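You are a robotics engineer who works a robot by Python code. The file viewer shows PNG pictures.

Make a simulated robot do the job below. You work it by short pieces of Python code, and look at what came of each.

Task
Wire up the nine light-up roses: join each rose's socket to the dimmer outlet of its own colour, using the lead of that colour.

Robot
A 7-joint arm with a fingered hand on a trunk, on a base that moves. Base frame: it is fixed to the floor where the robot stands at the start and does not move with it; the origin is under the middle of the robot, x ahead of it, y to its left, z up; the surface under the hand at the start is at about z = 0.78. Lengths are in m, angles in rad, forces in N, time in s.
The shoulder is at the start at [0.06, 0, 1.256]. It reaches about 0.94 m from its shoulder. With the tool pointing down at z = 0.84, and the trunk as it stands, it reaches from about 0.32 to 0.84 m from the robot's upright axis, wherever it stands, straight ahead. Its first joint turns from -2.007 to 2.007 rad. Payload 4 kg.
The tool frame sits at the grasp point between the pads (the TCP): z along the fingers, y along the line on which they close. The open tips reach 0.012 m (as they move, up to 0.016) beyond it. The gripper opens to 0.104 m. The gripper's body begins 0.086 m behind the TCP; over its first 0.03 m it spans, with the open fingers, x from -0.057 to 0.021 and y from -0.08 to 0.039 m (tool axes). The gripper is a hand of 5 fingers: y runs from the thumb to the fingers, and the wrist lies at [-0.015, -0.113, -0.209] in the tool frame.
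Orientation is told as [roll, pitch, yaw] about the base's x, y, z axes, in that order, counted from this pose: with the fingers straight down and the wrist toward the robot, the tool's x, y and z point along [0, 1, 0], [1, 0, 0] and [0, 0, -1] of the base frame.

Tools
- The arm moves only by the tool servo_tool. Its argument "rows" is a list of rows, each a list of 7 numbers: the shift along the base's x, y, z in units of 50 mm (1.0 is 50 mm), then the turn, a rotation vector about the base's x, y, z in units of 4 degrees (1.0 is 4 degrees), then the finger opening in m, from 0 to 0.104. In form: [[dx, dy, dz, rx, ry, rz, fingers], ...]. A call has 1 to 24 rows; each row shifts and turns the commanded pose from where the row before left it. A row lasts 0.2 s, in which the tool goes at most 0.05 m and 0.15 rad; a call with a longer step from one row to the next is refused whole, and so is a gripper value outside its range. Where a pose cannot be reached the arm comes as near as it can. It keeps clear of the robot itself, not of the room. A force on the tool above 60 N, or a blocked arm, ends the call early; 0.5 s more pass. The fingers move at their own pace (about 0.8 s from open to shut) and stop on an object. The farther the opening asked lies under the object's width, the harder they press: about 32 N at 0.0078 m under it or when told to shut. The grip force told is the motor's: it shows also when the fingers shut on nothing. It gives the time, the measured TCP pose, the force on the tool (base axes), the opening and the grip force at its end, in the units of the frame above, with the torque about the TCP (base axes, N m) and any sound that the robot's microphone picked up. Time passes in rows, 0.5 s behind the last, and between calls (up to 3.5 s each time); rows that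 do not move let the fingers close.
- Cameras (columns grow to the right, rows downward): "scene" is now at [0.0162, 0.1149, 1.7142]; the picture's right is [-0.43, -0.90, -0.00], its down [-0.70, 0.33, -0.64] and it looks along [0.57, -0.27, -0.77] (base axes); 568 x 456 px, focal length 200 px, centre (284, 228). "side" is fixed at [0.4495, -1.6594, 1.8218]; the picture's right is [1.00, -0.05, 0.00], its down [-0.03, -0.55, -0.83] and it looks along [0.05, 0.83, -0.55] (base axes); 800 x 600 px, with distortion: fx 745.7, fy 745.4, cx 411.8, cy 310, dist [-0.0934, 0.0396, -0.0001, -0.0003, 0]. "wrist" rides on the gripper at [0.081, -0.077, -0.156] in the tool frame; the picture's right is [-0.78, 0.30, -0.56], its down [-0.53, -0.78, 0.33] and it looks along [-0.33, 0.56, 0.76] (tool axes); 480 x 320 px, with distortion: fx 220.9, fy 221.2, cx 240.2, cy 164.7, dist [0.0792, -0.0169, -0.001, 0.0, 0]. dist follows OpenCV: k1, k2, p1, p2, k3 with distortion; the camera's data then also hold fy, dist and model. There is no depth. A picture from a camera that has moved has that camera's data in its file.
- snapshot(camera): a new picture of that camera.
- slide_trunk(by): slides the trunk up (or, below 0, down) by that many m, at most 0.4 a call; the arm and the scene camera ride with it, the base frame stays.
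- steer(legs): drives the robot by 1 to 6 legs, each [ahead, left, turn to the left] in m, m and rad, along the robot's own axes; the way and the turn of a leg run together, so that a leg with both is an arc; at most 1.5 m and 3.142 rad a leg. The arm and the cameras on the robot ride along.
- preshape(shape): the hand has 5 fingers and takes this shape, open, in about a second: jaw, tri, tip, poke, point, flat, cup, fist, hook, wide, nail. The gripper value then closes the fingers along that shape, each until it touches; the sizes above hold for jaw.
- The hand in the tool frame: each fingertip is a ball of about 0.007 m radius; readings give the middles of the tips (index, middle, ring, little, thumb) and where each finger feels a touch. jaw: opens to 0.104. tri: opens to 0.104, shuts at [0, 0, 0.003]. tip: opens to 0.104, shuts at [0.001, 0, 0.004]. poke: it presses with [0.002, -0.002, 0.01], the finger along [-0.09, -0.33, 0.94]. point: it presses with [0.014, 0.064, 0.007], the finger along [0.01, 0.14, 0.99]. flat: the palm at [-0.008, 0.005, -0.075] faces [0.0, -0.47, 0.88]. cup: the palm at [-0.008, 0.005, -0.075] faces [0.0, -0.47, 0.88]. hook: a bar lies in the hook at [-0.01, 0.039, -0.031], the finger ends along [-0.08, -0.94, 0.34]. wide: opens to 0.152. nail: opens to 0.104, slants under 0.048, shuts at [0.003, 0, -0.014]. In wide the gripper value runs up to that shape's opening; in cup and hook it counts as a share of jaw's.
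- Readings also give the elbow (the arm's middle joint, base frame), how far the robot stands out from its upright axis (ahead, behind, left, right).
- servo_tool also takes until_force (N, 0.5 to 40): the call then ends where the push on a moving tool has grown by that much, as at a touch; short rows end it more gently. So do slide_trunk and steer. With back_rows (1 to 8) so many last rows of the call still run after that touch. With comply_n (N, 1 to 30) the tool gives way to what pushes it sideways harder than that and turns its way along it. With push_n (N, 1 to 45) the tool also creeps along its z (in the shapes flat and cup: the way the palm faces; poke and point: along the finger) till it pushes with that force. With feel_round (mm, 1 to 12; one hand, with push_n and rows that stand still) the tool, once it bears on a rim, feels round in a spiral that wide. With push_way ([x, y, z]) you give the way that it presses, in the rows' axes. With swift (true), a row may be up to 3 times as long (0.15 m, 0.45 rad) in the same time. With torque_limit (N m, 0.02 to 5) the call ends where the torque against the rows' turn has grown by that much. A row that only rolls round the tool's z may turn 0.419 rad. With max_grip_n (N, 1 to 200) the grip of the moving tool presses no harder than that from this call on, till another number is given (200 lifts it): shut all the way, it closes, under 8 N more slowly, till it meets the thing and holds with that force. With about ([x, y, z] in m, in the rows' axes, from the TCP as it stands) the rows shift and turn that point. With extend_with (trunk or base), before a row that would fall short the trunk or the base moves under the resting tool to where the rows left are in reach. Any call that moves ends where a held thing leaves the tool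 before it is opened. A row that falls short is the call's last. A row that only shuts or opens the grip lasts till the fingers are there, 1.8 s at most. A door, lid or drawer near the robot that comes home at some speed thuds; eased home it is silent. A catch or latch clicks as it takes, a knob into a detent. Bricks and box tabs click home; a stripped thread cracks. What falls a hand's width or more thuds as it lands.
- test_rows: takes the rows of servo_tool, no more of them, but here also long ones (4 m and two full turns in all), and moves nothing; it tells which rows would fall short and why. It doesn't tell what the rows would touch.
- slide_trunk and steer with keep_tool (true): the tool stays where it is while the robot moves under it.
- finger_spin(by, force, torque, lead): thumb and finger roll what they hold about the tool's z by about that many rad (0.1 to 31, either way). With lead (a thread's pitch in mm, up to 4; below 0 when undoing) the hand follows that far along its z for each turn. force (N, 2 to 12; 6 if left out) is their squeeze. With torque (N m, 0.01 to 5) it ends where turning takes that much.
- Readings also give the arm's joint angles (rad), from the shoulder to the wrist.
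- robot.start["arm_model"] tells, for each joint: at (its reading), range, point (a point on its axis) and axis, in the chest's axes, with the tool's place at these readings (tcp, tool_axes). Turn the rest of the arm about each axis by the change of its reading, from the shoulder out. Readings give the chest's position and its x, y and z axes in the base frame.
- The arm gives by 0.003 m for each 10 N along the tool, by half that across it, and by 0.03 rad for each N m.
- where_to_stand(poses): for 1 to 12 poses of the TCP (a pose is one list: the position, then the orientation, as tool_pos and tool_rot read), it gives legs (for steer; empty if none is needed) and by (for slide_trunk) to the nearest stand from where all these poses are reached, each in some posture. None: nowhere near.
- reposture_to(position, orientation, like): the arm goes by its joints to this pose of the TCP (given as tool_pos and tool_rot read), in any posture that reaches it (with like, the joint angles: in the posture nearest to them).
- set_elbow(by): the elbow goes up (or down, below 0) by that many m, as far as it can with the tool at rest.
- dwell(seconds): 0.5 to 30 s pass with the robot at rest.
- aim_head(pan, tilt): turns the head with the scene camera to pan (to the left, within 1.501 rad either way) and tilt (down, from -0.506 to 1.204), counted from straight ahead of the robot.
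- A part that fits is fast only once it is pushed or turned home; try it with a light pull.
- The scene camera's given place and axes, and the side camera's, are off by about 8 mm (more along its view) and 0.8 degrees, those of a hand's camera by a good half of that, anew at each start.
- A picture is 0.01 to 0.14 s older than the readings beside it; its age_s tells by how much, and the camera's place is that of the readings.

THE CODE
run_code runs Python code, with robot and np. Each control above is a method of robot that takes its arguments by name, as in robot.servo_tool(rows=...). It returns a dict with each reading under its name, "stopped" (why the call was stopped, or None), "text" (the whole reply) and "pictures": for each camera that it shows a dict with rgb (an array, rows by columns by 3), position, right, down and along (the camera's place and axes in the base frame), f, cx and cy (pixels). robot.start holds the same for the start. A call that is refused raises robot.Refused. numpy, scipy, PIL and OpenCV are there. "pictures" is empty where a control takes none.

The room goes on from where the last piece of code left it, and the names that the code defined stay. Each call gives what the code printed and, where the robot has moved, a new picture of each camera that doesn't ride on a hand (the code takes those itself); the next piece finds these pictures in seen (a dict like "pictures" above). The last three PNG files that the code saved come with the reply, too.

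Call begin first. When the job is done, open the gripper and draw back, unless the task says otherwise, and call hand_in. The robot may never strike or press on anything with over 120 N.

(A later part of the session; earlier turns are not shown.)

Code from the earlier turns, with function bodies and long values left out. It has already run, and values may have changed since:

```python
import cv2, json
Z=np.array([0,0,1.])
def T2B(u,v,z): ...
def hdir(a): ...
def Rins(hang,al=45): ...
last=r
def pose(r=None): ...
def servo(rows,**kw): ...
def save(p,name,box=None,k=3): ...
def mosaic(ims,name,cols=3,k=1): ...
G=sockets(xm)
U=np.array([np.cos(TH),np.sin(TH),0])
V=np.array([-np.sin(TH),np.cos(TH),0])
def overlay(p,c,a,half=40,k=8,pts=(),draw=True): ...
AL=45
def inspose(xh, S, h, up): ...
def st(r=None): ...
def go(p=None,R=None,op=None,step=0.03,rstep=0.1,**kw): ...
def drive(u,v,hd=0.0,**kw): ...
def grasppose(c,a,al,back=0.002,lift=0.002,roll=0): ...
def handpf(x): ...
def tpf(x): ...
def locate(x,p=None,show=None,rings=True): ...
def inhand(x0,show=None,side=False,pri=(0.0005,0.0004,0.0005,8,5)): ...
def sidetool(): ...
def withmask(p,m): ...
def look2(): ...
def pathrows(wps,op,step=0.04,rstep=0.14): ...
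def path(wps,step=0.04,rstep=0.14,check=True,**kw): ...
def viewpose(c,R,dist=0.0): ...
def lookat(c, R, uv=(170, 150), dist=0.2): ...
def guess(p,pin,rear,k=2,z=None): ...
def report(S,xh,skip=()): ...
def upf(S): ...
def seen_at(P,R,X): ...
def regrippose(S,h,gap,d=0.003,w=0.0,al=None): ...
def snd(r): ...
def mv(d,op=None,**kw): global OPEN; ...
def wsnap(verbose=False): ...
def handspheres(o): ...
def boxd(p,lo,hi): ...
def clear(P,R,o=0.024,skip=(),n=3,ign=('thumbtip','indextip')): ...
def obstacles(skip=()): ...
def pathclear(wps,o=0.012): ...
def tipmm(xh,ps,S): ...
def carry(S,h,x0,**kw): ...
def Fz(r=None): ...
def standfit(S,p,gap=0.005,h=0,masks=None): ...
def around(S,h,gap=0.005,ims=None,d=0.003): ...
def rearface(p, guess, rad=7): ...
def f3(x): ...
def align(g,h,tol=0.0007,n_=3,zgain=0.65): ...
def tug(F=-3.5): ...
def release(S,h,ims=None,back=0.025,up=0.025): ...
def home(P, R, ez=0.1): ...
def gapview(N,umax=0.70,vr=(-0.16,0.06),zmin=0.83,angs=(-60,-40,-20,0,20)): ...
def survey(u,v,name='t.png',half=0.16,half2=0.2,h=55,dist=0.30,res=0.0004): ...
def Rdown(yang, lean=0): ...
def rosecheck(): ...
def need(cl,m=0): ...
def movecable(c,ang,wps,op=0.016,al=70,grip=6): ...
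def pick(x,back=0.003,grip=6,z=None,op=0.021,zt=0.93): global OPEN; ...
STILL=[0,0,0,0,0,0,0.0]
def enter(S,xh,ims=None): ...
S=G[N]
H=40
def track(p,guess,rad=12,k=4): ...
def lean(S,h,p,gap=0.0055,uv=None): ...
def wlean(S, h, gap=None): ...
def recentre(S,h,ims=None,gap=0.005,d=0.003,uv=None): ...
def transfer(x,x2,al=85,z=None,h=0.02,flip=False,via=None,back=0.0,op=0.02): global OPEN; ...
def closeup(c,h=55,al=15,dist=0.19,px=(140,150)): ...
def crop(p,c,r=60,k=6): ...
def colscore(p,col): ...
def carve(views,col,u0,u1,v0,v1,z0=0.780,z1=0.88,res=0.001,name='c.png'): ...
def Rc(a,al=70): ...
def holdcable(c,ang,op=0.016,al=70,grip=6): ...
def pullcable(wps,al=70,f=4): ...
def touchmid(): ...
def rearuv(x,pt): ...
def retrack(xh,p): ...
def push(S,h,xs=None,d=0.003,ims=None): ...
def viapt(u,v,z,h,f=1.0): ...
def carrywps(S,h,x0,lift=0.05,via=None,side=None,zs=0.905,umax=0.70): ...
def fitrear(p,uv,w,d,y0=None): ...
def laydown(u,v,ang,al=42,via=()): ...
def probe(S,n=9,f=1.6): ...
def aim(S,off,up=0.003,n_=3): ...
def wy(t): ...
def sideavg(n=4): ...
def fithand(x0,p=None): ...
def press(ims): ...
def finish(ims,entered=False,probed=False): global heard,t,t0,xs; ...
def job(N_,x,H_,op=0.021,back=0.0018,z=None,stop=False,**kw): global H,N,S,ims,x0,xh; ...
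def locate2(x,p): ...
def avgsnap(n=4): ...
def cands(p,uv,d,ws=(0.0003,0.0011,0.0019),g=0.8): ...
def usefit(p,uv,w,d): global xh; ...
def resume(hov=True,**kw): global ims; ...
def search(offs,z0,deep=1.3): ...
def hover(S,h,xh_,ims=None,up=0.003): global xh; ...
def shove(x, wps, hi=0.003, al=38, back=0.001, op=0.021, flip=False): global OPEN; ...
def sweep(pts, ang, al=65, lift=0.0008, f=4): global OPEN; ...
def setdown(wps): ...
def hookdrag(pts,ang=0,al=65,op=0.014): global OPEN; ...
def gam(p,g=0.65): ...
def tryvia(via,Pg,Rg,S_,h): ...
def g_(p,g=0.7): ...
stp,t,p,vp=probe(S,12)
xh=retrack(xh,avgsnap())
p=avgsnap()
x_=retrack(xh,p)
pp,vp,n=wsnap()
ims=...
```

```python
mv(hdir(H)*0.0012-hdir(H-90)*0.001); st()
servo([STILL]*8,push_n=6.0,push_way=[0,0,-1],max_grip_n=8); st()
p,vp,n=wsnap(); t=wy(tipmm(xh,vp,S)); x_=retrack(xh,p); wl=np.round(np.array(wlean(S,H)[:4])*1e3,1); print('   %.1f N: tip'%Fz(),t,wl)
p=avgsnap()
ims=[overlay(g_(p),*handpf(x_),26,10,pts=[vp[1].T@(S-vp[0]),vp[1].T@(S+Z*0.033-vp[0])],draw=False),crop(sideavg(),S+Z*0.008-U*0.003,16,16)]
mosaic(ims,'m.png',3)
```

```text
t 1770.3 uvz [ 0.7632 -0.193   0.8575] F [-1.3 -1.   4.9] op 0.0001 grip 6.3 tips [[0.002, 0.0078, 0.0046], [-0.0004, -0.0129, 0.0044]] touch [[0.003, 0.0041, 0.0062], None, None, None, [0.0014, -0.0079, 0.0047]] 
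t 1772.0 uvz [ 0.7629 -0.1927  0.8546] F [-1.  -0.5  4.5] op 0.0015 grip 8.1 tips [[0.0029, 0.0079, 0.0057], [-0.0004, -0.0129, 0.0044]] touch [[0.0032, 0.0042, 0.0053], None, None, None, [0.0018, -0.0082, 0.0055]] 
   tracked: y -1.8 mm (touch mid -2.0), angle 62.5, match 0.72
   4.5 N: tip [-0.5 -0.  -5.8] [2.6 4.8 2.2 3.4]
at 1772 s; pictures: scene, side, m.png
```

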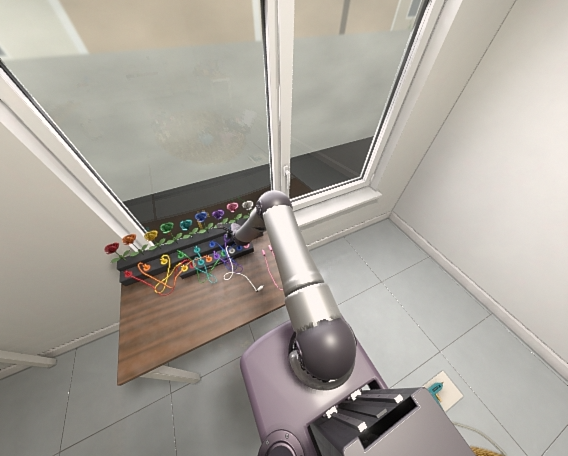

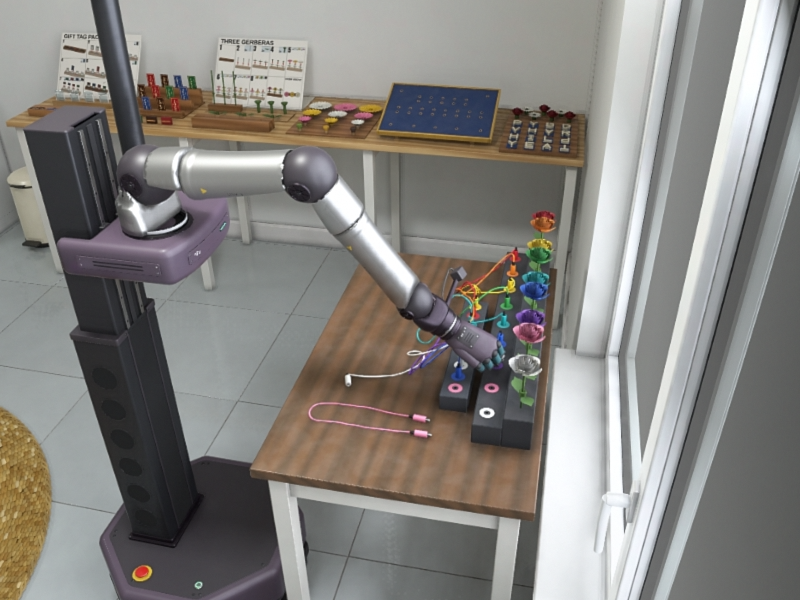

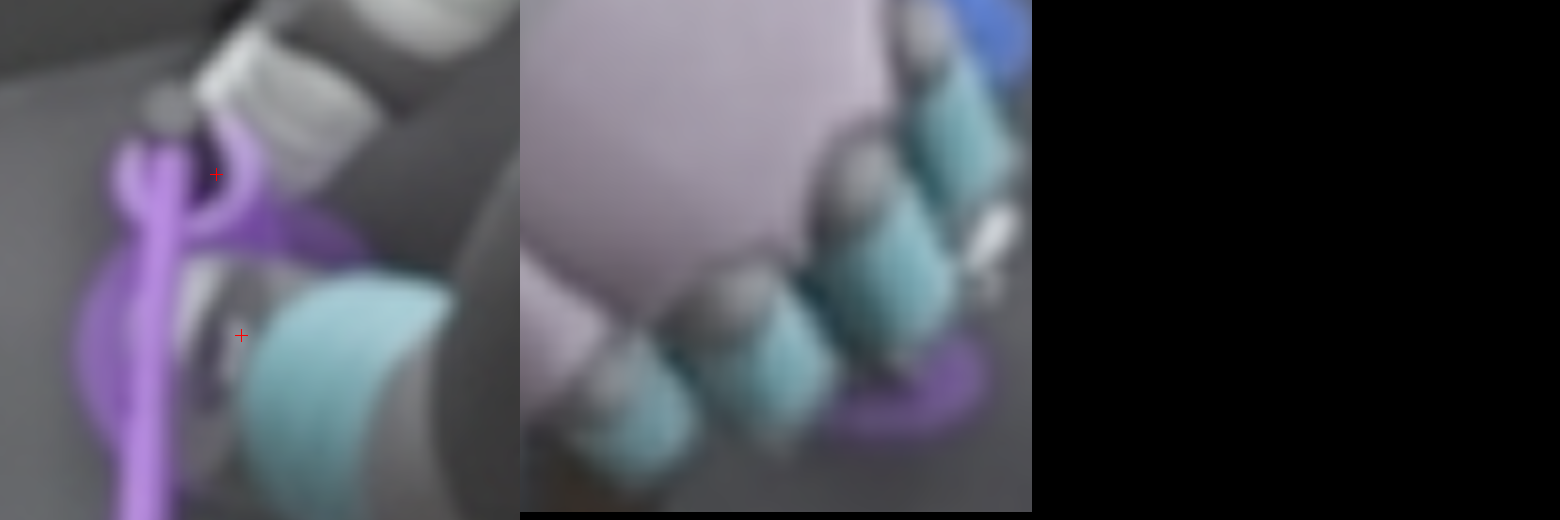

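```python
mv(-hdir(H)*0.0012); print(np.round(np.array(wlean(S,H)[:5])*1e3,1))
resume(hov=False,entered=True)
```

```text
[  2.6   4.8   2.2   3.3 718.8]
   lean w,y deg [ 2.5 -2. ] match 0.75
   pinch off by w,y,z [ 4.4 -1.8 -0.4]
   pinch off by w,y,z [ 1.8 -0.4 -1.2]
   pinch off by w,y,z [ 0.1 -0.5 -0.3]
   rear face off axis 2.9, off pinch 1.4, pinch y 0.2, gap 0.8 mm; match 0.84
   rear face off axis 2.5, off pinch 1.2, pinch y 0.3, gap 0.7 mm; match 0.88
   rear face off axis -1.7, off pinch 0.2, pinch y 0.1, gap -0.4 mm; match 0.95
   rear face off axis -1.2, off pinch 0.3, pinch y 0.1, gap -0.8 mm; match 0.94
t 1780.0 uvz [ 0.7625 -0.19    0.8545] F [1.  0.3 2.5] op 0.0036 grip 19.9 tips [[0.0014, 0.0097, 0.0047], [-0.0002, -0.0119, 0.0029]] touch [[0.001, 0.0046, 0.003], None, None, None, [-0.0003, -0.0073, 0.0027]] 
push (mm over seated/N/lean mm(Fw,Fy)): 4.7/4.3/-1.5(0.7,0.3), 3.3/6.5/-0.8(0.1,0.4), 3.2/8.7/-1.8(0.1,1.1), 2.0/10.4/-2.1(-0.0,0.7), -0.4/9.7/-0.1(-0.9,0.0), -1.5/9.6/0.0(-1.0,-0.4) SNAP, -1.8/11.8/0.2(-1.7,-1.1), -2.0/14.3/-0.7(-2.1,-1.9) ['heard: snap']
t 1787.2 uvz [ 0.7661 -0.1913  0.8476] F [-2.7 -0.8 14.3] op 0.003 grip 19.4 tips [[0.0014, 0.0097, 0.0047], [0.0021, -0.0121, 0.0032]] touch [[0.0012, 0.0056, 0.0043], None, None, None, [0.0021, -0.0068, 0.0027]] 
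pose error [0.0035 0.    ]
DONE 15 ('r', 'purple')
at 1792 s; pictures: scene, side, m.png
```

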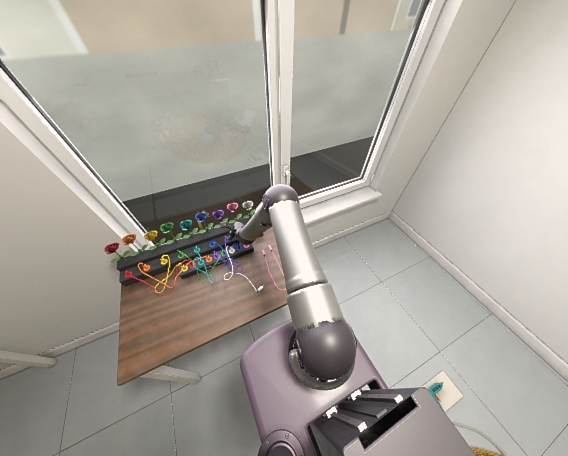

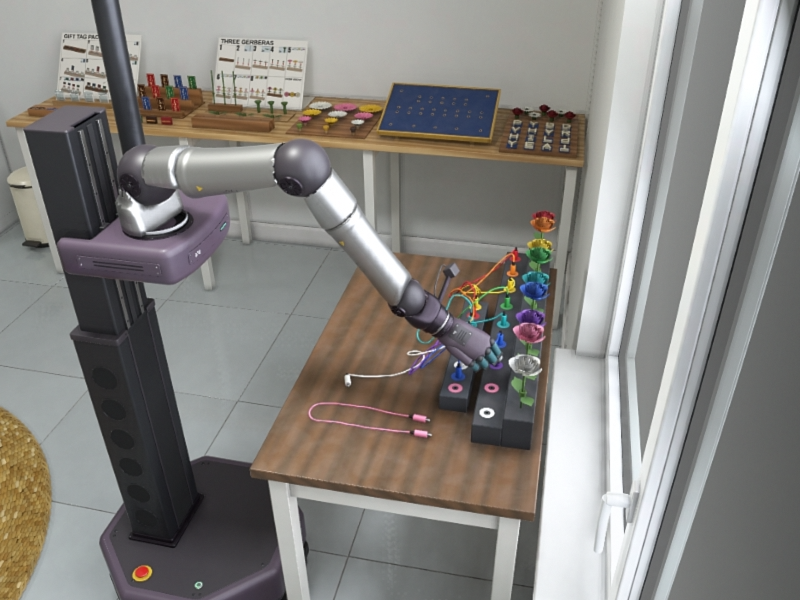

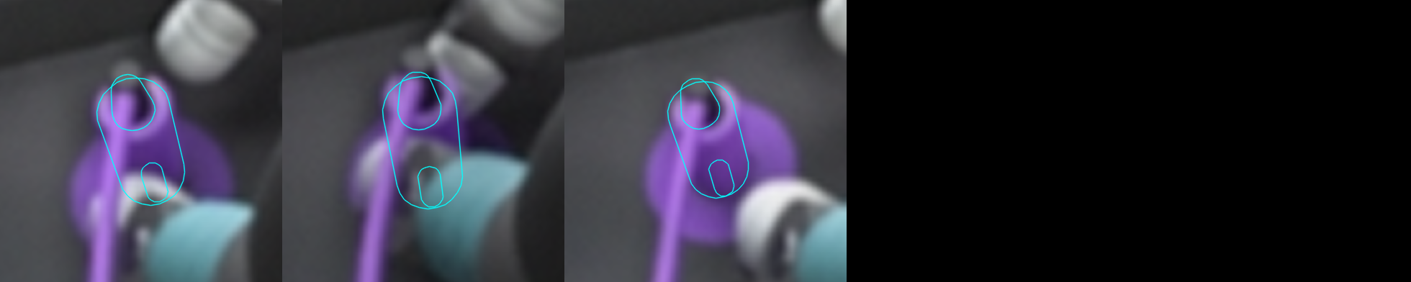

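```python
go(pose()[0]-U*0.02-V*0.01+Z*0.07); st()
print(last['elbow'] if 'elbow' in last else last.keys())
```

```text
t 1793.1 uvz [ 0.7301 -0.2208  0.942 ] F [-0.5  0.2 -0.2] op 0.0253 grip 0.0 tips [[0.0003, 0.0198, 0.005], [0.0011, -0.0221, 0.0033]] touch None 
[0.2898, -0.4507, 1.3978]
at 1793 s; pictures: scene, side
```

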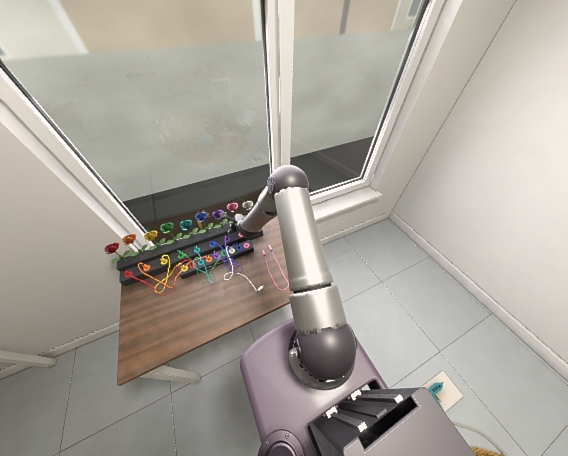

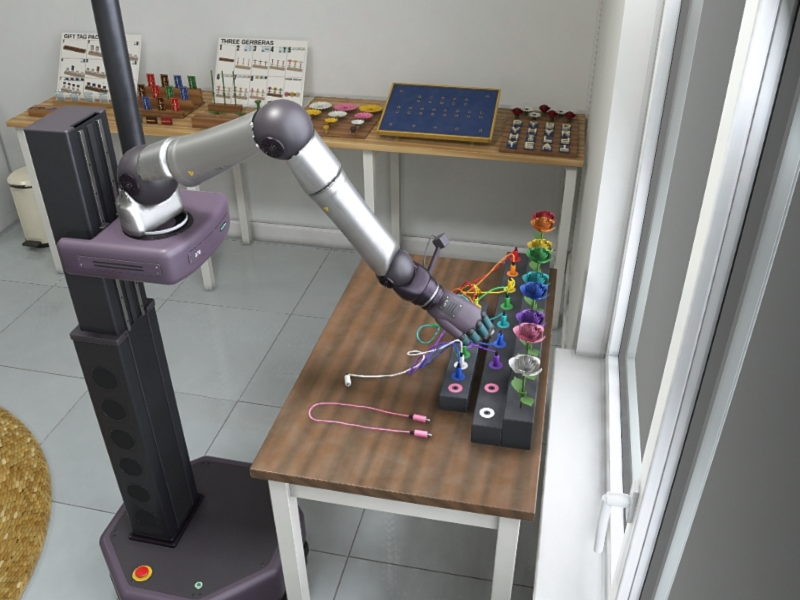

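```python
go(T2B(0.63,-0.26,0.97),step=0.04)
drive(0.01,-0.37); st()
p=survey(0.57,-0.33,half=0.22,half2=0.22,dist=0.33,res=0.0005); st()
```

```text
base (array([ 0.0042, -0.3649]), np.float64(-0.0003412135374559755)) None
t 1795.7 uvz [ 0.6179 -0.3353  0.9676] F [-0.4  0.1  0.5] op 0.0253 grip 0.2 tips [[0.0003, 0.0198, 0.005], [0.0011, -0.0221, 0.0033]] touch None 
pose error [0.004  0.0067]
t 1797.2 uvz [ 0.4462 -0.3922  0.9538] F [-0.6 -0.2  0.1] op 0.0253 grip 0.1 tips [[0.0003, 0.0198, 0.005], [0.0011, -0.0221, 0.0033]] touch None
at 1797 s; pictures: scene, side, t.png
```

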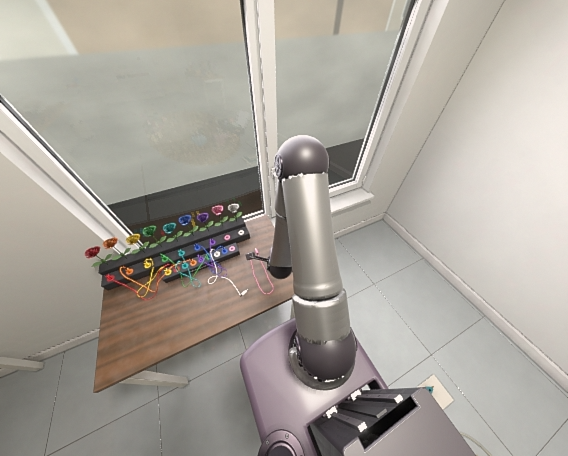

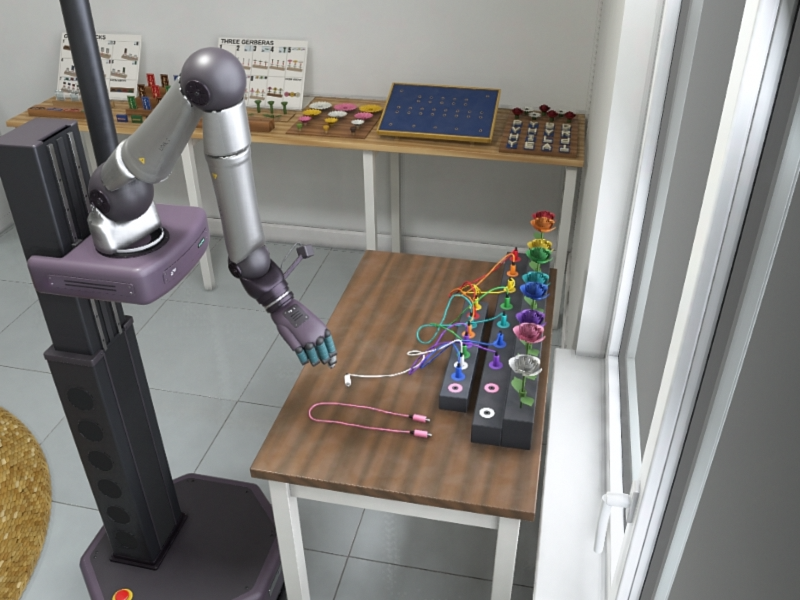

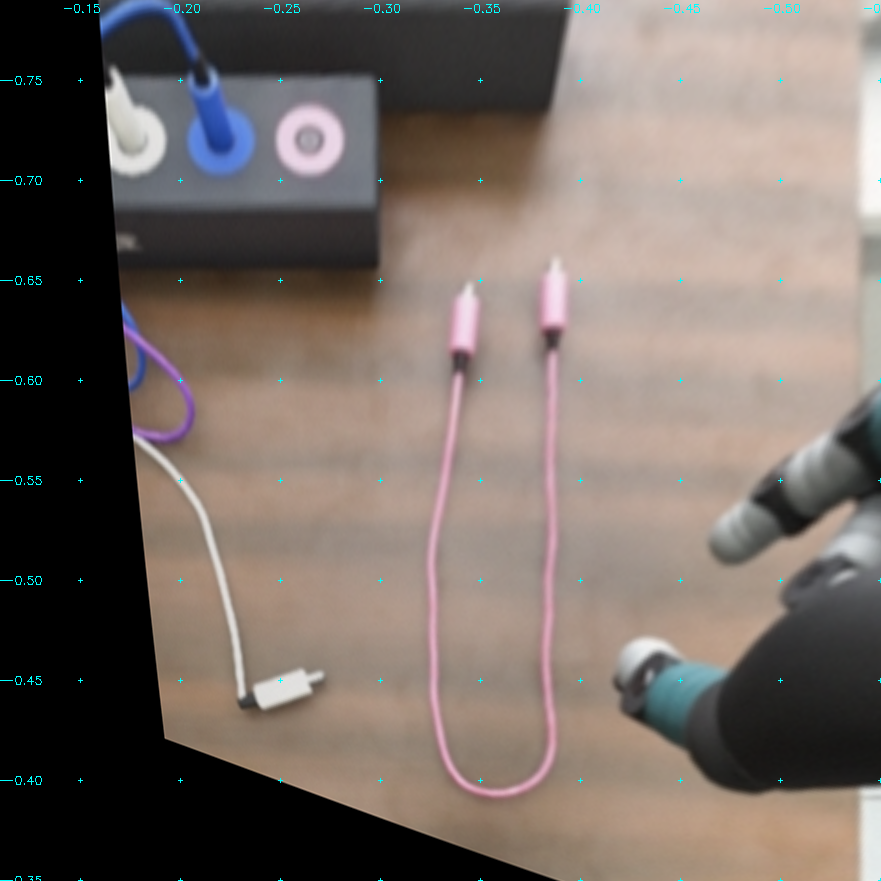

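```python
p=survey(0.63,-0.36,half=0.1,half2=0.1,dist=0.27)
K1=locate2(np.array([0.627,-0.342,-5.]),p); K2=locate2(np.array([0.640,-0.387,0.]),p)
via=[(T2B(0.60,-0.36,0.915),None,0.035),(T2B(0.61,-0.31,0.92),Rins(70,AL),0.035)]
c,a=tpf(K1); Pg,Rg=grasppose(c,a,AL,back=0.0018,lift=0.001); print(clear(Pg,Rg,0.02))
x_=np.array([0.002,0.0,0.003,36,0]); print(tryvia(via,Pg,Rg,G[('d','pink')],70))
print(clear(*inspose([0.002,0.001,0.003,38,0],G[('d','pink')],70,-0.010),0.02), clear(*inspose([0.002,0.001,0.003,38,0],G[('d','pink')],58,-0.010),0.02))
```

```text
pose error [0.0035 0.0054]
located [ 0.6266 -0.3418 -5.0575] [ 0.6256 -0.3419 -6.1707] -> [ 0.6263 -0.3419 -5.4471]
located [ 0.641  -0.3875 -1.6123] [ 0.6373 -0.3867 -1.8927] -> [ 0.6397 -0.3872 -1.7104]
[(8, 'indexDIP', 'table'), (12, 'thumbIP', 'table'), (17, 'indexPIP', 'table')]
(15, 'every row is in reach')
[(7, 'indextip', 'dimmer'), (8, 'thumbtip', 'dimmer'), (18, 'indexDIP', 'dimmer')] [(7, 'indextip', 'dimmer'), (8, 'thumbtip', 'dimmer'), (18, 'indexDIP', 'dimmer')]
at 1798 s; pictures: scene, side, t.png
```

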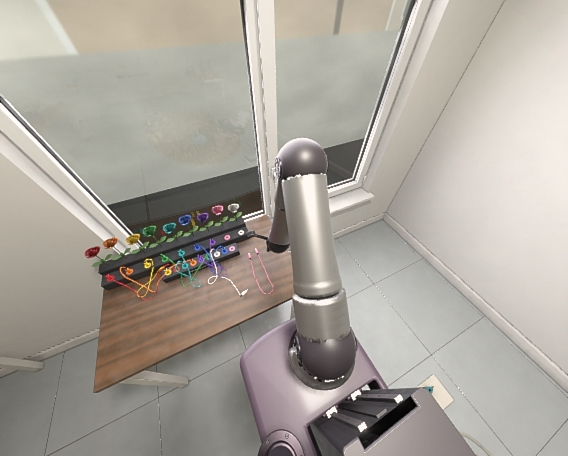

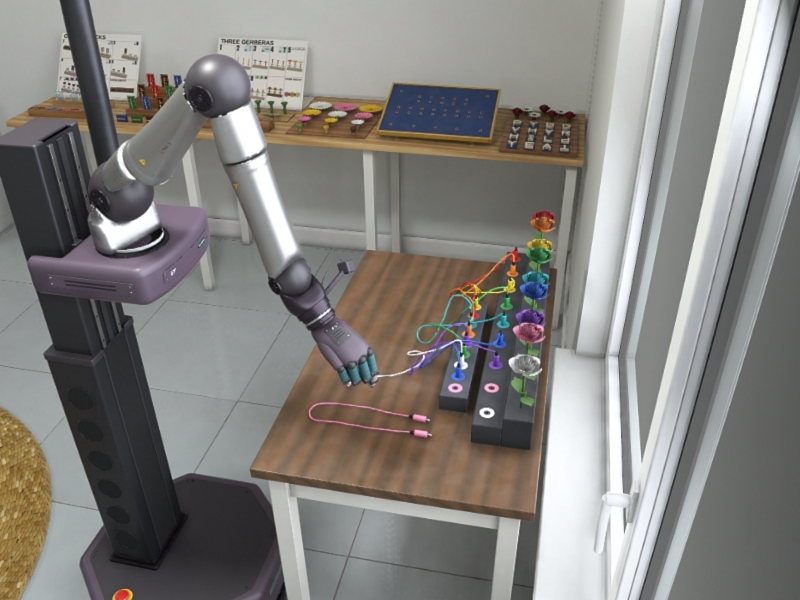

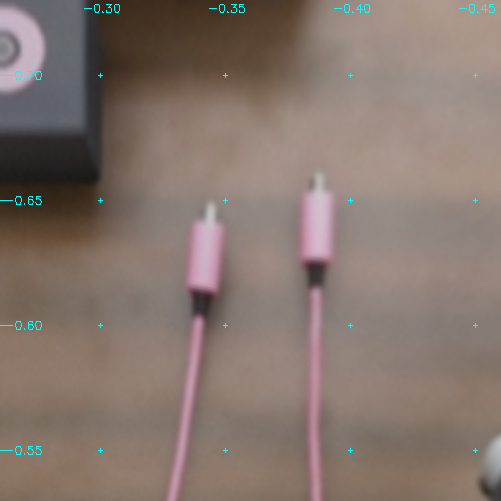

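```python
job(('d','pink'),K1,70,op=0.020,via=via)
```

```text
clearance (7, 'indextip', 'dimmer')
clearance (8, 'indexDIP', 'table')
clearance (28, 'indexDIP', 'table')
STOPPED: stopped in row 11: the force on the tool changed by as much as was asked; the commanded pose now lies on the row's line, as far along as the tool got
t 1807.5 uvz [ 0.6226 -0.3406  0.7905] F [-0.9 -0.4  0.1] op 0.0184 grip 0.0 tips [[-0.0002, 0.0168, 0.0039], [0.0002, -0.0179, 0.0029]] touch [[0.0039, 0.0192, 0.013], None, None, None, None] 
t 1809.4 uvz [ 0.6229 -0.3393  0.7896] F [0.2 0.1 1.8] op 0.0072 grip 6.3 tips [[0.0018, 0.0104, 0.0041], [0.0, -0.0117, 0.0026]] touch [[0.0019, 0.009, 0.007], None, None, None, [0.0007, -0.0063, 0.0047]] 
at the pick w,y,d [ 0.0002 -0.0022  0.0009]
clearance (14, 'indexDIP', 'table')
t 1816.9 uvz [ 0.6746 -0.3077  0.8645] F [-0.1 -0.5 -0.6] op 0.0075 grip 2.9 tips [[0.0018, 0.0104, 0.0041], [0.0, -0.0117, 0.0026]] touch [[0.0013, 0.0058, 0.0047], None, None, None, [0.0003, -0.0064, 0.0039]] 
in hand [ 0.0013  0.0001  0.0009 39.6415  0.1188] 8.8 touch mid -0.00030000000000000035
   tracked: y 0.6 mm (touch mid 0.4), angle 39.4, match 0.99
   hover 1 rings; tip w,y,z [-1.3  0.3  2.1] readings [-0.4  0.8  1.9]
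   tracked: y 0.6 mm (touch mid 0.0), angle 39.4, match 0.99
   hover 1 rings; tip w,y,z [-2.2 -0.5  3.9] readings [-2.7 -0.3  4.1]
   tracked: y 0.6 mm (touch mid 0.4), angle 39.4, match 0.99
   hover 1 rings; tip w,y,z [-1.6 -0.2  2.8] readings [-1.3  0.6  3.5]
t 1819.2 uvz [ 0.6864 -0.2754  0.8499] F [0.2 0.4 0.3] op 0.0068 grip 3.1 tips [[0.0018, 0.0104, 0.0041], [0.0, -0.0117, 0.0026]] touch [[0.0023, 0.0065, 0.0053], None, None, None, [0.0014, -0.0057, 0.0039]] 
   probe: stopped True tip [-0.6 -1.4 -3.4] readings [-0.1 -2.  -2.3] F -0.1
   tracked: y 0.6 mm (touch mid -0.3), angle 38.5, match 0.99
   tracked: y 1.8 mm (touch mid 0.4), angle 42.5, match 0.98
   2.7 N: tip [-1.1  0.5 -5.6] rear off axis, off pinch, pinch y, gap [-2.1  0.6 -0.1  7.2]
   tracked: y 1.3 mm (touch mid -0.1), angle 42.7, match 0.99
   4.9 N: tip [-1.1  0.8 -7.5] rear off axis, off pinch, pinch y, gap [-1.8  0.9  0.2  4.7]
   lean w,y deg [-2.8 -2.3] match 0.99
   pinch off by w,y,z [2.9 1.  5.1]
   pinch off by w,y,z [1.3 0.1 1.9]
   pinch off by w,y,z [0.5 0.4 0.7]
   rear face off axis -1.0, off pinch -0.8, pinch y -1.0, gap 3.7 mm; match 0.99
   rear face off axis -0.6, off pinch -0.8, pinch y -0.1, gap 4.9 mm; match 0.99
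t 1831.1 uvz [ 0.688  -0.2722  0.8435] F [-1.1 -0.   0.3] op 0.0062 grip 20.7 tips [[0.0018, 0.0104, 0.0044], [0.0008, -0.0106, 0.0032]] touch [[0.0014, 0.0056, 0.0047], None, None, None, [0.0009, -0.0066, 0.0031]] 
push (mm over seated/N/lean mm(Fw,Fy)): 4.7/2.0/-0.5(-0.2,-2.0), 4.4/3.9/-0.3(-0.2,-0.7), 2.7/6.4/-0.9(-0.3,-0.8), -0.2/8.4/-0.6(-0.5,-0.4), 1.0/10.5/-0.6(-1.2,-0.9), -2.3/11.3/-1.1(-0.7,-1.1) SNAP, -3.0/8.8/-0.9(-0.7,-0.6), -3.3/10.8/-0.7(-0.5,-0.5), -4.5/14.0/-0.8(-0.4,-1.8) ['heard: snap']
t 1839.6 uvz [ 0.688  -0.2726  0.8352] F [-1.8  0.2 14. ] op 0.0061 grip 20.8 tips [[0.0018, 0.0104, 0.0044], [0.0016, -0.0117, 0.0024]] touch [[0.0017, 0.0066, 0.004], None, None, None, [0.0019, -0.0066, 0.0031]] 
pose error [0.0054 0.    ]
DONE 16 ('d', 'pink')
at 1844 s; pictures: scene, side, m.png
```

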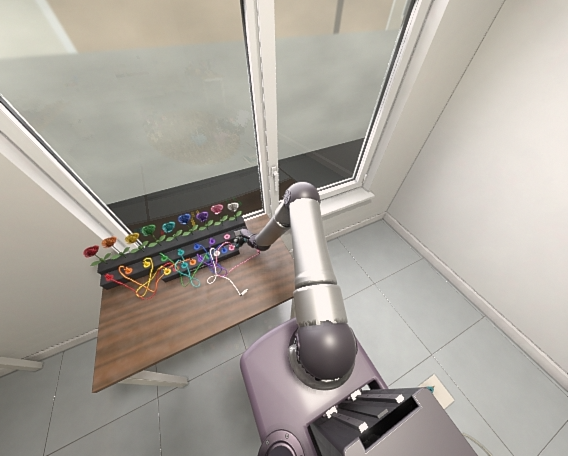

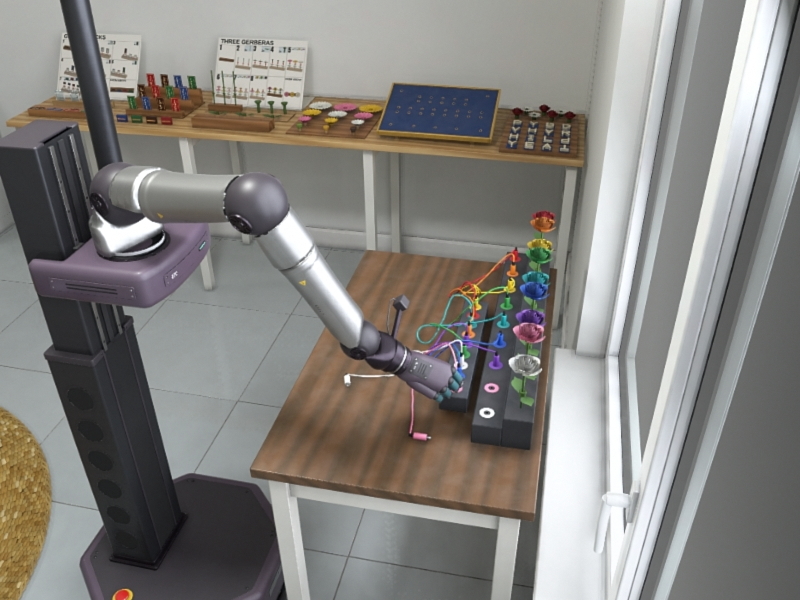

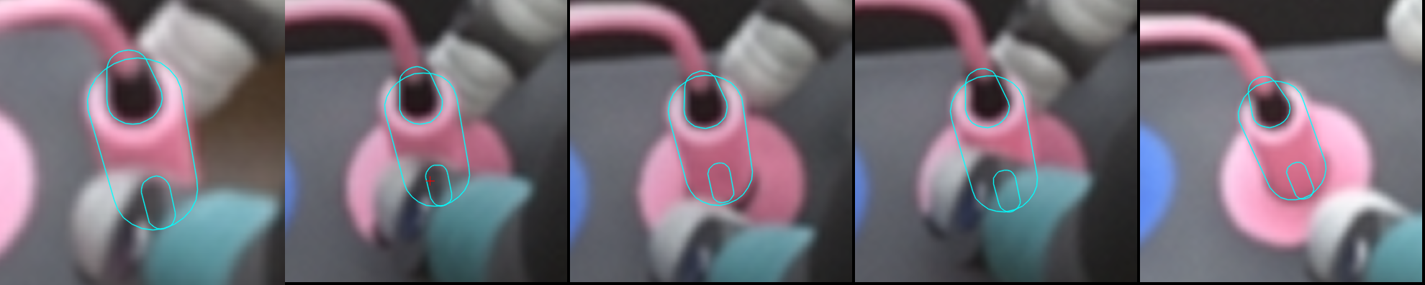

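```python
go(pose()[0]-U*0.01-V*0.03+Z*0.03,step=0.02); go(np.r_[pose()[0][:2],0.955],step=0.03); st()
p=survey(0.62,-0.30,half=0.2,half2=0.2,dist=0.30,res=0.0005); st()
save(np.ascontiguousarray(cv2.resize(p['rgb'],None,fx=2,fy=2,interpolation=cv2.INTER_CUBIC)),'w.png') if False else None
from PIL import Image
Image.fromarray(cv2.resize(p['rgb'],None,fx=2,fy=2,interpolation=cv2.INTER_CUBIC)).save('w.png')
Image.fromarray(crop(sideavg(),T2B(0.63,-0.27,0.81),90,5)).save('s.png')
```

```text
t 1846.3 uvz [ 0.6697 -0.3273  0.9552] F [0.  0.3 0.3] op 0.0246 grip 0.1 tips [[0.0007, 0.0203, 0.0039], [0.0002, -0.0207, 0.0033]] touch None 
t 1848.3 uvz [ 0.5117 -0.3621  0.9492] F [-0.2  0.4  0.3] op 0.0246 grip 0.1 tips [[0.0007, 0.0203, 0.0039], [0.0002, -0.0207, 0.0033]] touch None
at 1848 s; pictures: scene, side, t.png, w.png, s.png
```

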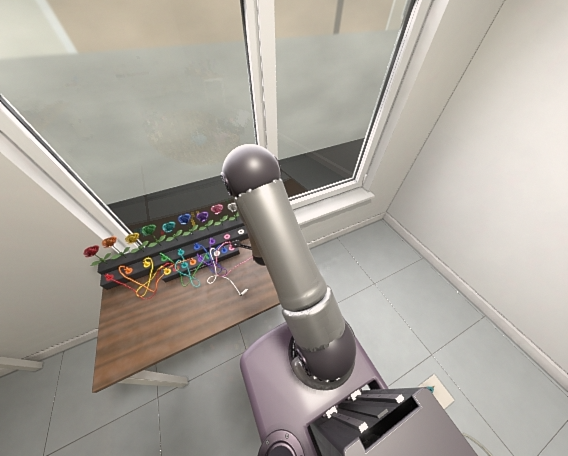

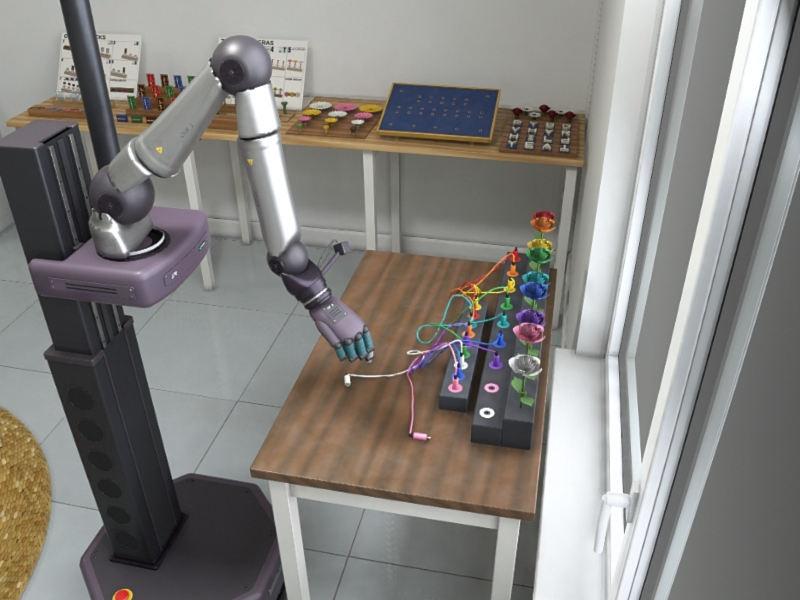

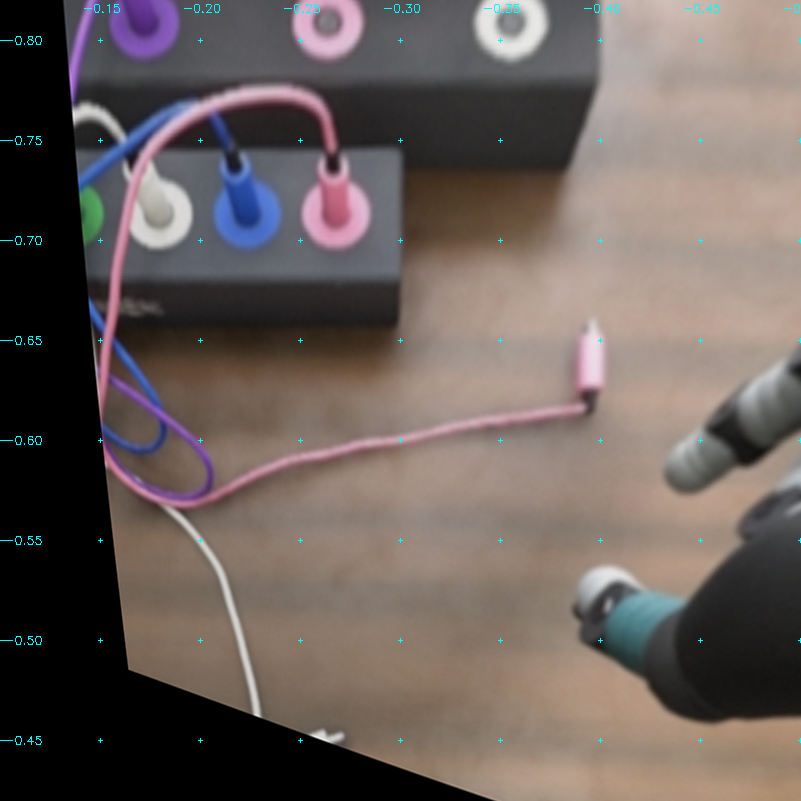

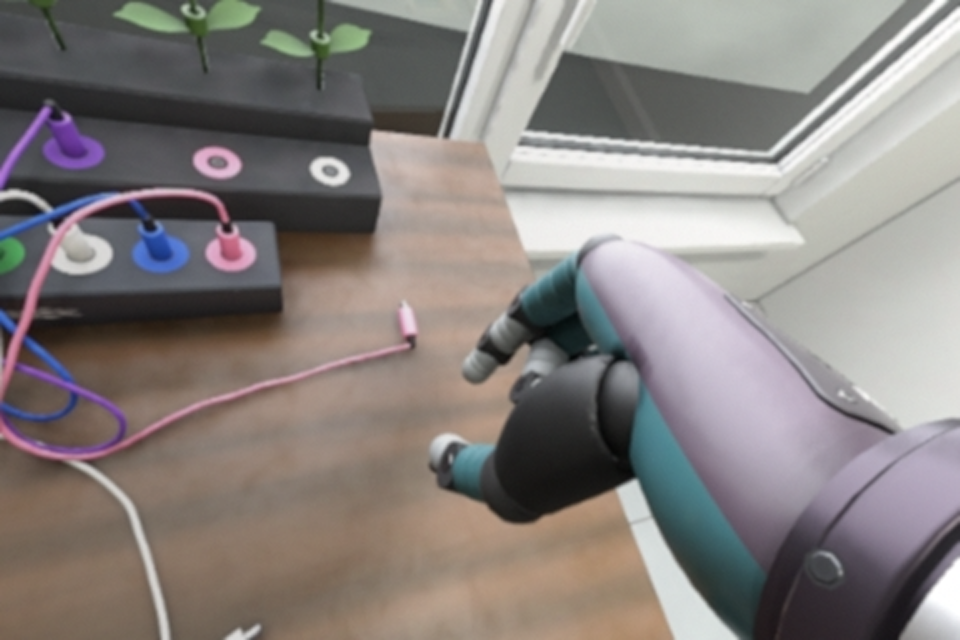

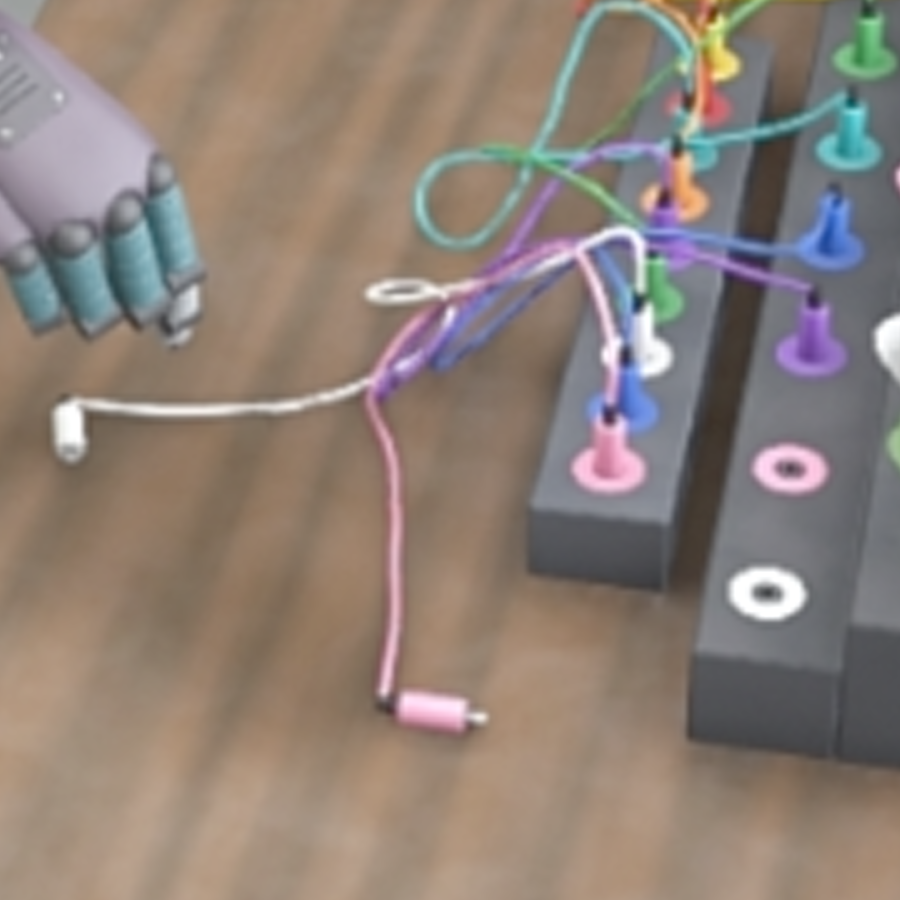

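```python
p=survey(0.64,-0.39,half=0.08,half2=0.08,dist=0.27)
K2=locate2(np.array([0.640,-0.395,0.]),p)
via=[(T2B(0.63,-0.38,0.92),None,0.035),(T2B(0.67,-0.35,0.935),Rins(58,AL),0.035)]
c,a=tpf(K2); Pg,Rg=grasppose(c,a,AL,back=0.0018,lift=0.001); print(clear(Pg,Rg,0.02))
x_=np.array([0.002,0.0,0.003,36,0]); print(tryvia(via,Pg,Rg,G[('r','pink')],58))
for h_ in (50,58,66): print(h_,clear(*inspose([0.002,0.001,0.003,38,0],G[('r','pink')],h_,-0.010),0.02,n=4))
```

```text
located [ 0.6431 -0.3956 -0.1577] [ 0.6371 -0.395  -1.4786] -> [ 0.641  -0.3954 -0.62  ]
[(8, 'indexDIP', 'table'), (12, 'thumbIP', 'table'), (17, 'indexPIP', 'table')]
(16, 'every row is in reach')
50 [(7, 'indextip', 'rosefront'), (8, 'thumbtip', 'rosefront'), (14, 'indexDIP', 'roseback'), (14, 'little', 'rosefront')]
58 [(7, 'indextip', 'rosefront'), (8, 'thumbtip', 'rosefront'), (10, 'indexDIP', 'roseback'), (12, 'indexPIP', 'roseback')]
66 [(7, 'indexDIP', 'roseback'), (7, 'indextip', 'rosefront'), (8, 'thumbtip', 'rosefront'), (9, 'indexPIP', 'roseback')]
at 1850 s; pictures: scene, side, t.png
```

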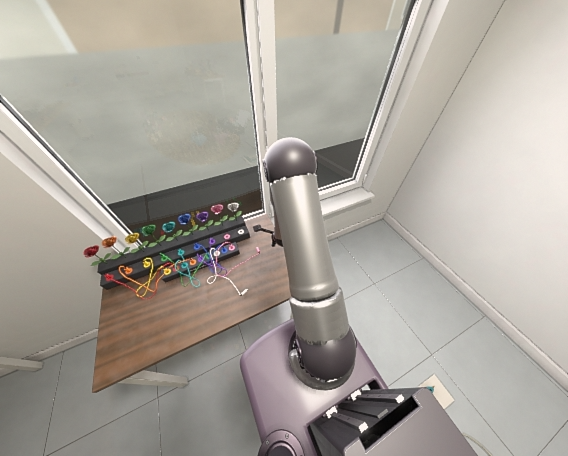

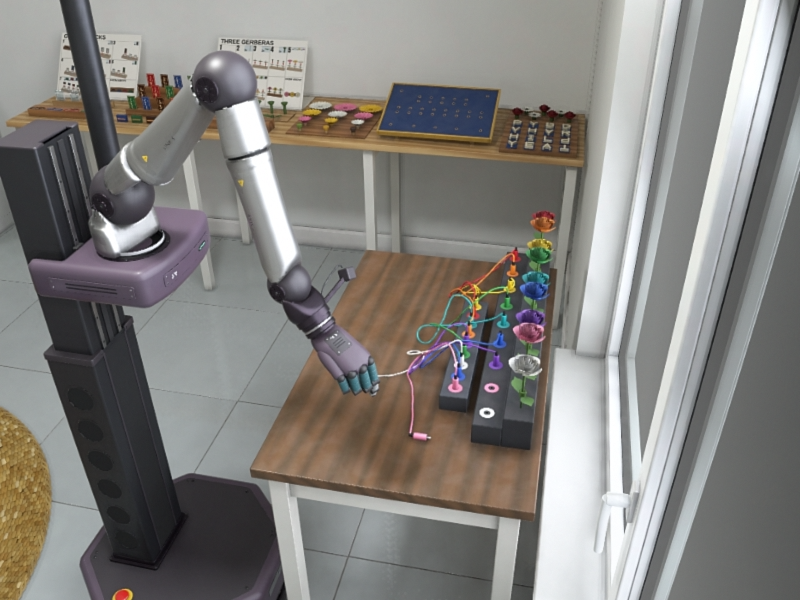

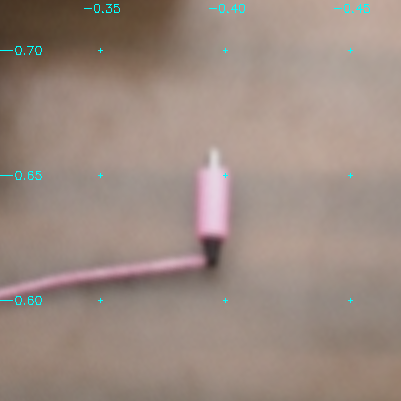

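```python
K2=np.array([0.6397,-0.3953,-1.0])
job(('r','pink'),K2,58,op=0.020,via=via,zs=0.925,umax=0.745)
```

```text
clearance (7, 'indextip', 'rosefront')
clearance (8, 'indexDIP', 'table')
clearance (28, 'indexDIP', 'table')
STOPPED: stopped in row 12: the force on the tool changed by as much as was asked; the commanded pose now lies on the row's line, as far along as the tool got
t 1859.7 uvz [ 0.6372 -0.3959  0.7902] F [ 0.2 -0.6  1.4] op 0.0209 grip 0.0 tips [[0.0001, 0.0175, 0.0044], [0.0, -0.0185, 0.0032]] touch [None, None, None, None, [0.003, -0.0212, 0.012]] 
t 1860.8 uvz [ 0.6373 -0.3957  0.7905] F [0.1 0.3 1.1] op 0.0109 grip 3.6 tips [[0.001, 0.0118, 0.0041], [0.0, -0.0119, 0.0022]] touch [[0.0024, 0.0099, 0.0072], None, None, None, [0.0006, -0.0059, 0.0027]] 
at the pick w,y,d [ 0.0011  0.0004 -0.0003]
clearance (15, 'indexDIP', 'table')
t 1868.1 uvz [ 0.7428 -0.2989  0.8718] F [0.  1.1 0.1] op 0.0101 grip 2.9 tips [[0.001, 0.0106, 0.0036], [-0.0001, -0.0122, 0.0034]] touch [[0.0007, 0.0062, 0.0039], None, None, None, [0.0005, -0.0056, 0.0042]] 
in hand [ 0.0013  0.0016 -0.0003 34.3246  0.0979] 23.3 touch mid 0.0002999999999999999
   tracked: y 1.5 mm (touch mid 0.0), angle 36.0, match 0.98
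   hover 0 rings; tip w,y,z [-1.  -1.   2.9] readings [-1.8  0.5  2.4]
t 1869.5 uvz [ 0.761  -0.2707  0.8577] F [0.2 0.5 0.2] op 0.0101 grip 2.9 tips [[0.001, 0.0106, 0.0036], [-0.0001, -0.0122, 0.0034]] touch [[0.0007, 0.0058, 0.0042], None, None, None, [0.0012, -0.0058, 0.0043]] 
   probe: stopped True tip [-1.9 -1.  -3.7] readings [-1.7 -1.7 -3.9] F 0.4
   tracked: y 0.2 mm (touch mid 0.1), angle 28.6, match 0.94
   tracked: y 0.1 mm (touch mid -0.4), angle 33.0, match 0.95
   2.6 N: tip [-2.3 -0.9 -5.9] rear off axis, off pinch, pinch y, gap [-1.3  1.8 -2.4 -1.7]
   tracked: y 1.1 mm (touch mid 0.1), angle 35.4, match 0.97
   5.2 N: tip [-1.7 -0.  -6.7] rear off axis, off pinch, pinch y, gap [-0.7  1.7 -1.5  1.2]
   lean w,y deg [-2.6 -9.9] match 0.97
   pinch off by w,y,z [2.  1.5 6.7]
   pinch off by w,y,z [ 0.3 -0.3  3.3]
   pinch off by w,y,z [-1.1  0.4  1.3]
   pinch off by w,y,z [ 0.3 -1.2 -0.5]
   rear face off axis 0.9, off pinch 1.8, pinch y -0.4, gap 3.6 mm; match 0.96
t 1881.2 uvz [ 0.7618 -0.2681  0.8555] F [-1.4  0.9  2. ] op 0.0016 grip 19.8 tips [[0.0022, 0.0081, 0.0042], [-0.0046, -0.011, 0.0031]] touch [[0.0014, 0.0054, 0.0043], None, None, None, [-0.0026, -0.0057, 0.0033]] 
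push (mm over seated/N/lean mm(Fw,Fy)): 5.6/5.0/-1.0(0.7,-1.7), 4.7/7.6/-0.8(0.4,-2.4), 4.3/8.5/-0.3(0.5,-1.2), 5.3/10.2/-0.4(0.8,-0.7), 4.8/11.8/-0.4(1.0,-0.7), 0.7/12.2/-0.6(0.7,-0.4), 0.2/10.9/-0.6(1.5,-0.2) SNAP, 0.1/11.2/-0.6(1.2,0.3), -0.2/13.2/-0.1(0.8,-0.0) ['heard: snap']
t 1889.3 uvz [ 0.763  -0.2688  0.8495] F [ 0.4  0.7 13.2] op 0.0017 grip 20.0 tips [[0.0022, 0.0081, 0.0042], [-0.0032, -0.0114, 0.0038]] touch [[0.0009, 0.005, 0.0039], None, None, None, [-0.0024, -0.0064, 0.0033]] 
pose error [0.0063 0.0025]
DONE 17 ('r', 'pink')
at 1893 s; pictures: scene, side, m.png
```

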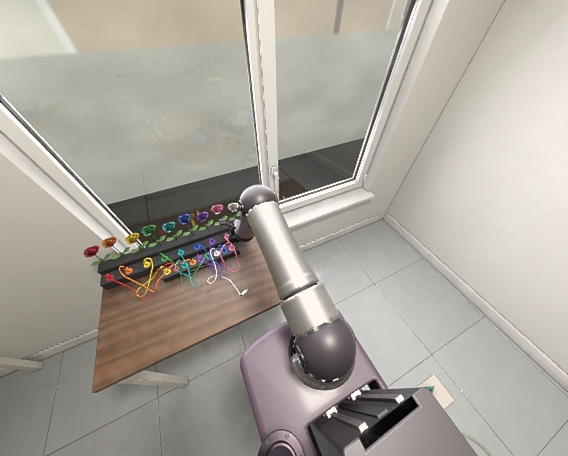

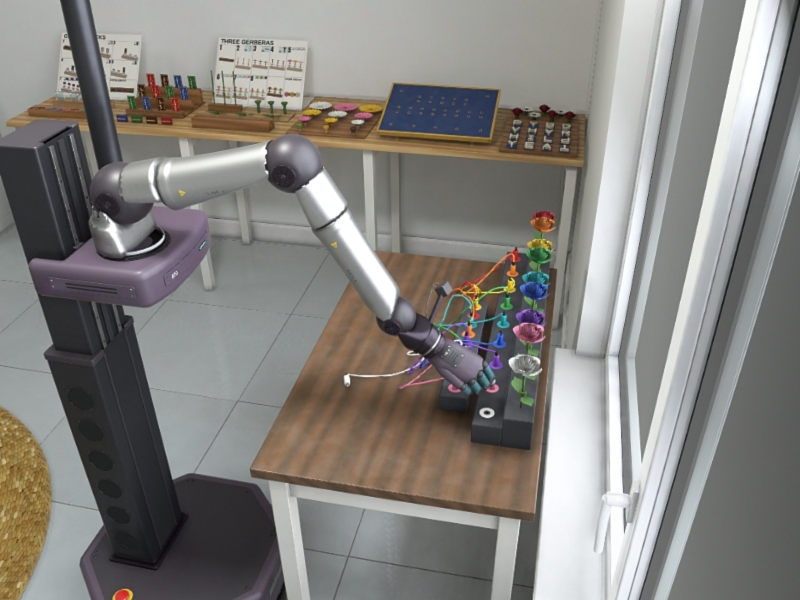

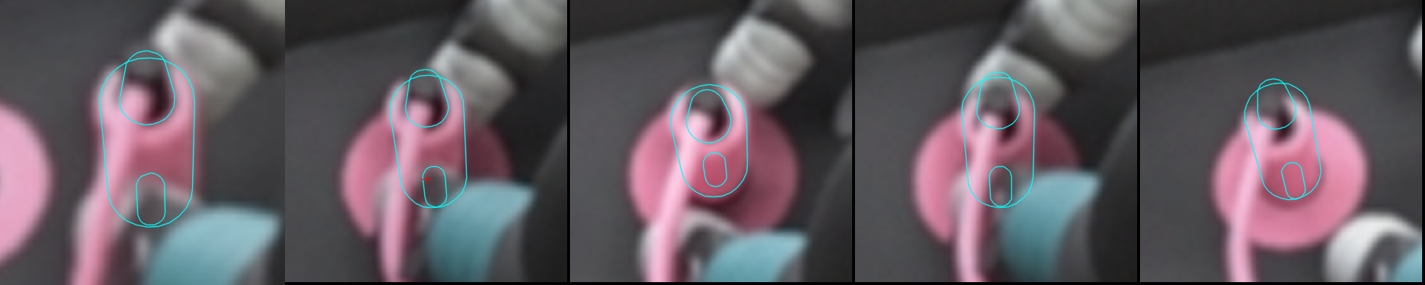

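```python
go(pose()[0]-U*0.02-V*0.015+Z*0.07,step=0.025); st()
go(T2B(0.66,-0.33,0.96),step=0.04)
p=survey(0.60,-0.22,half=0.2,half2=0.2,dist=0.32,res=0.0005); st()
Image.fromarray(cv2.resize(p['rgb'],None,fx=2,fy=2,interpolation=cv2.INTER_CUBIC)).save('w.png')
Image.fromarray(crop(sideavg(),T2B(0.63,-0.23,0.81),90,5)).save('s.png')
```

```text
t 1894.6 uvz [ 0.7258 -0.305   0.9428] F [ 0.5 -0.1 -0.9] op 0.0252 grip 0.0 tips [[0.0, 0.02, 0.0037], [-0.0007, -0.0224, 0.003]] touch None 
pose error [0.0034 0.0036]
pose error [0.0043 0.0039]
t 1897.3 uvz [ 0.4798 -0.2834  0.954 ] F [ 0.5  0.8 -0.3] op 0.0252 grip 0.0 tips [[0.0, 0.02, 0.0037], [-0.0007, -0.0224, 0.003]] touch None
at 1897 s; pictures: scene, side, t.png, w.png, s.png
```

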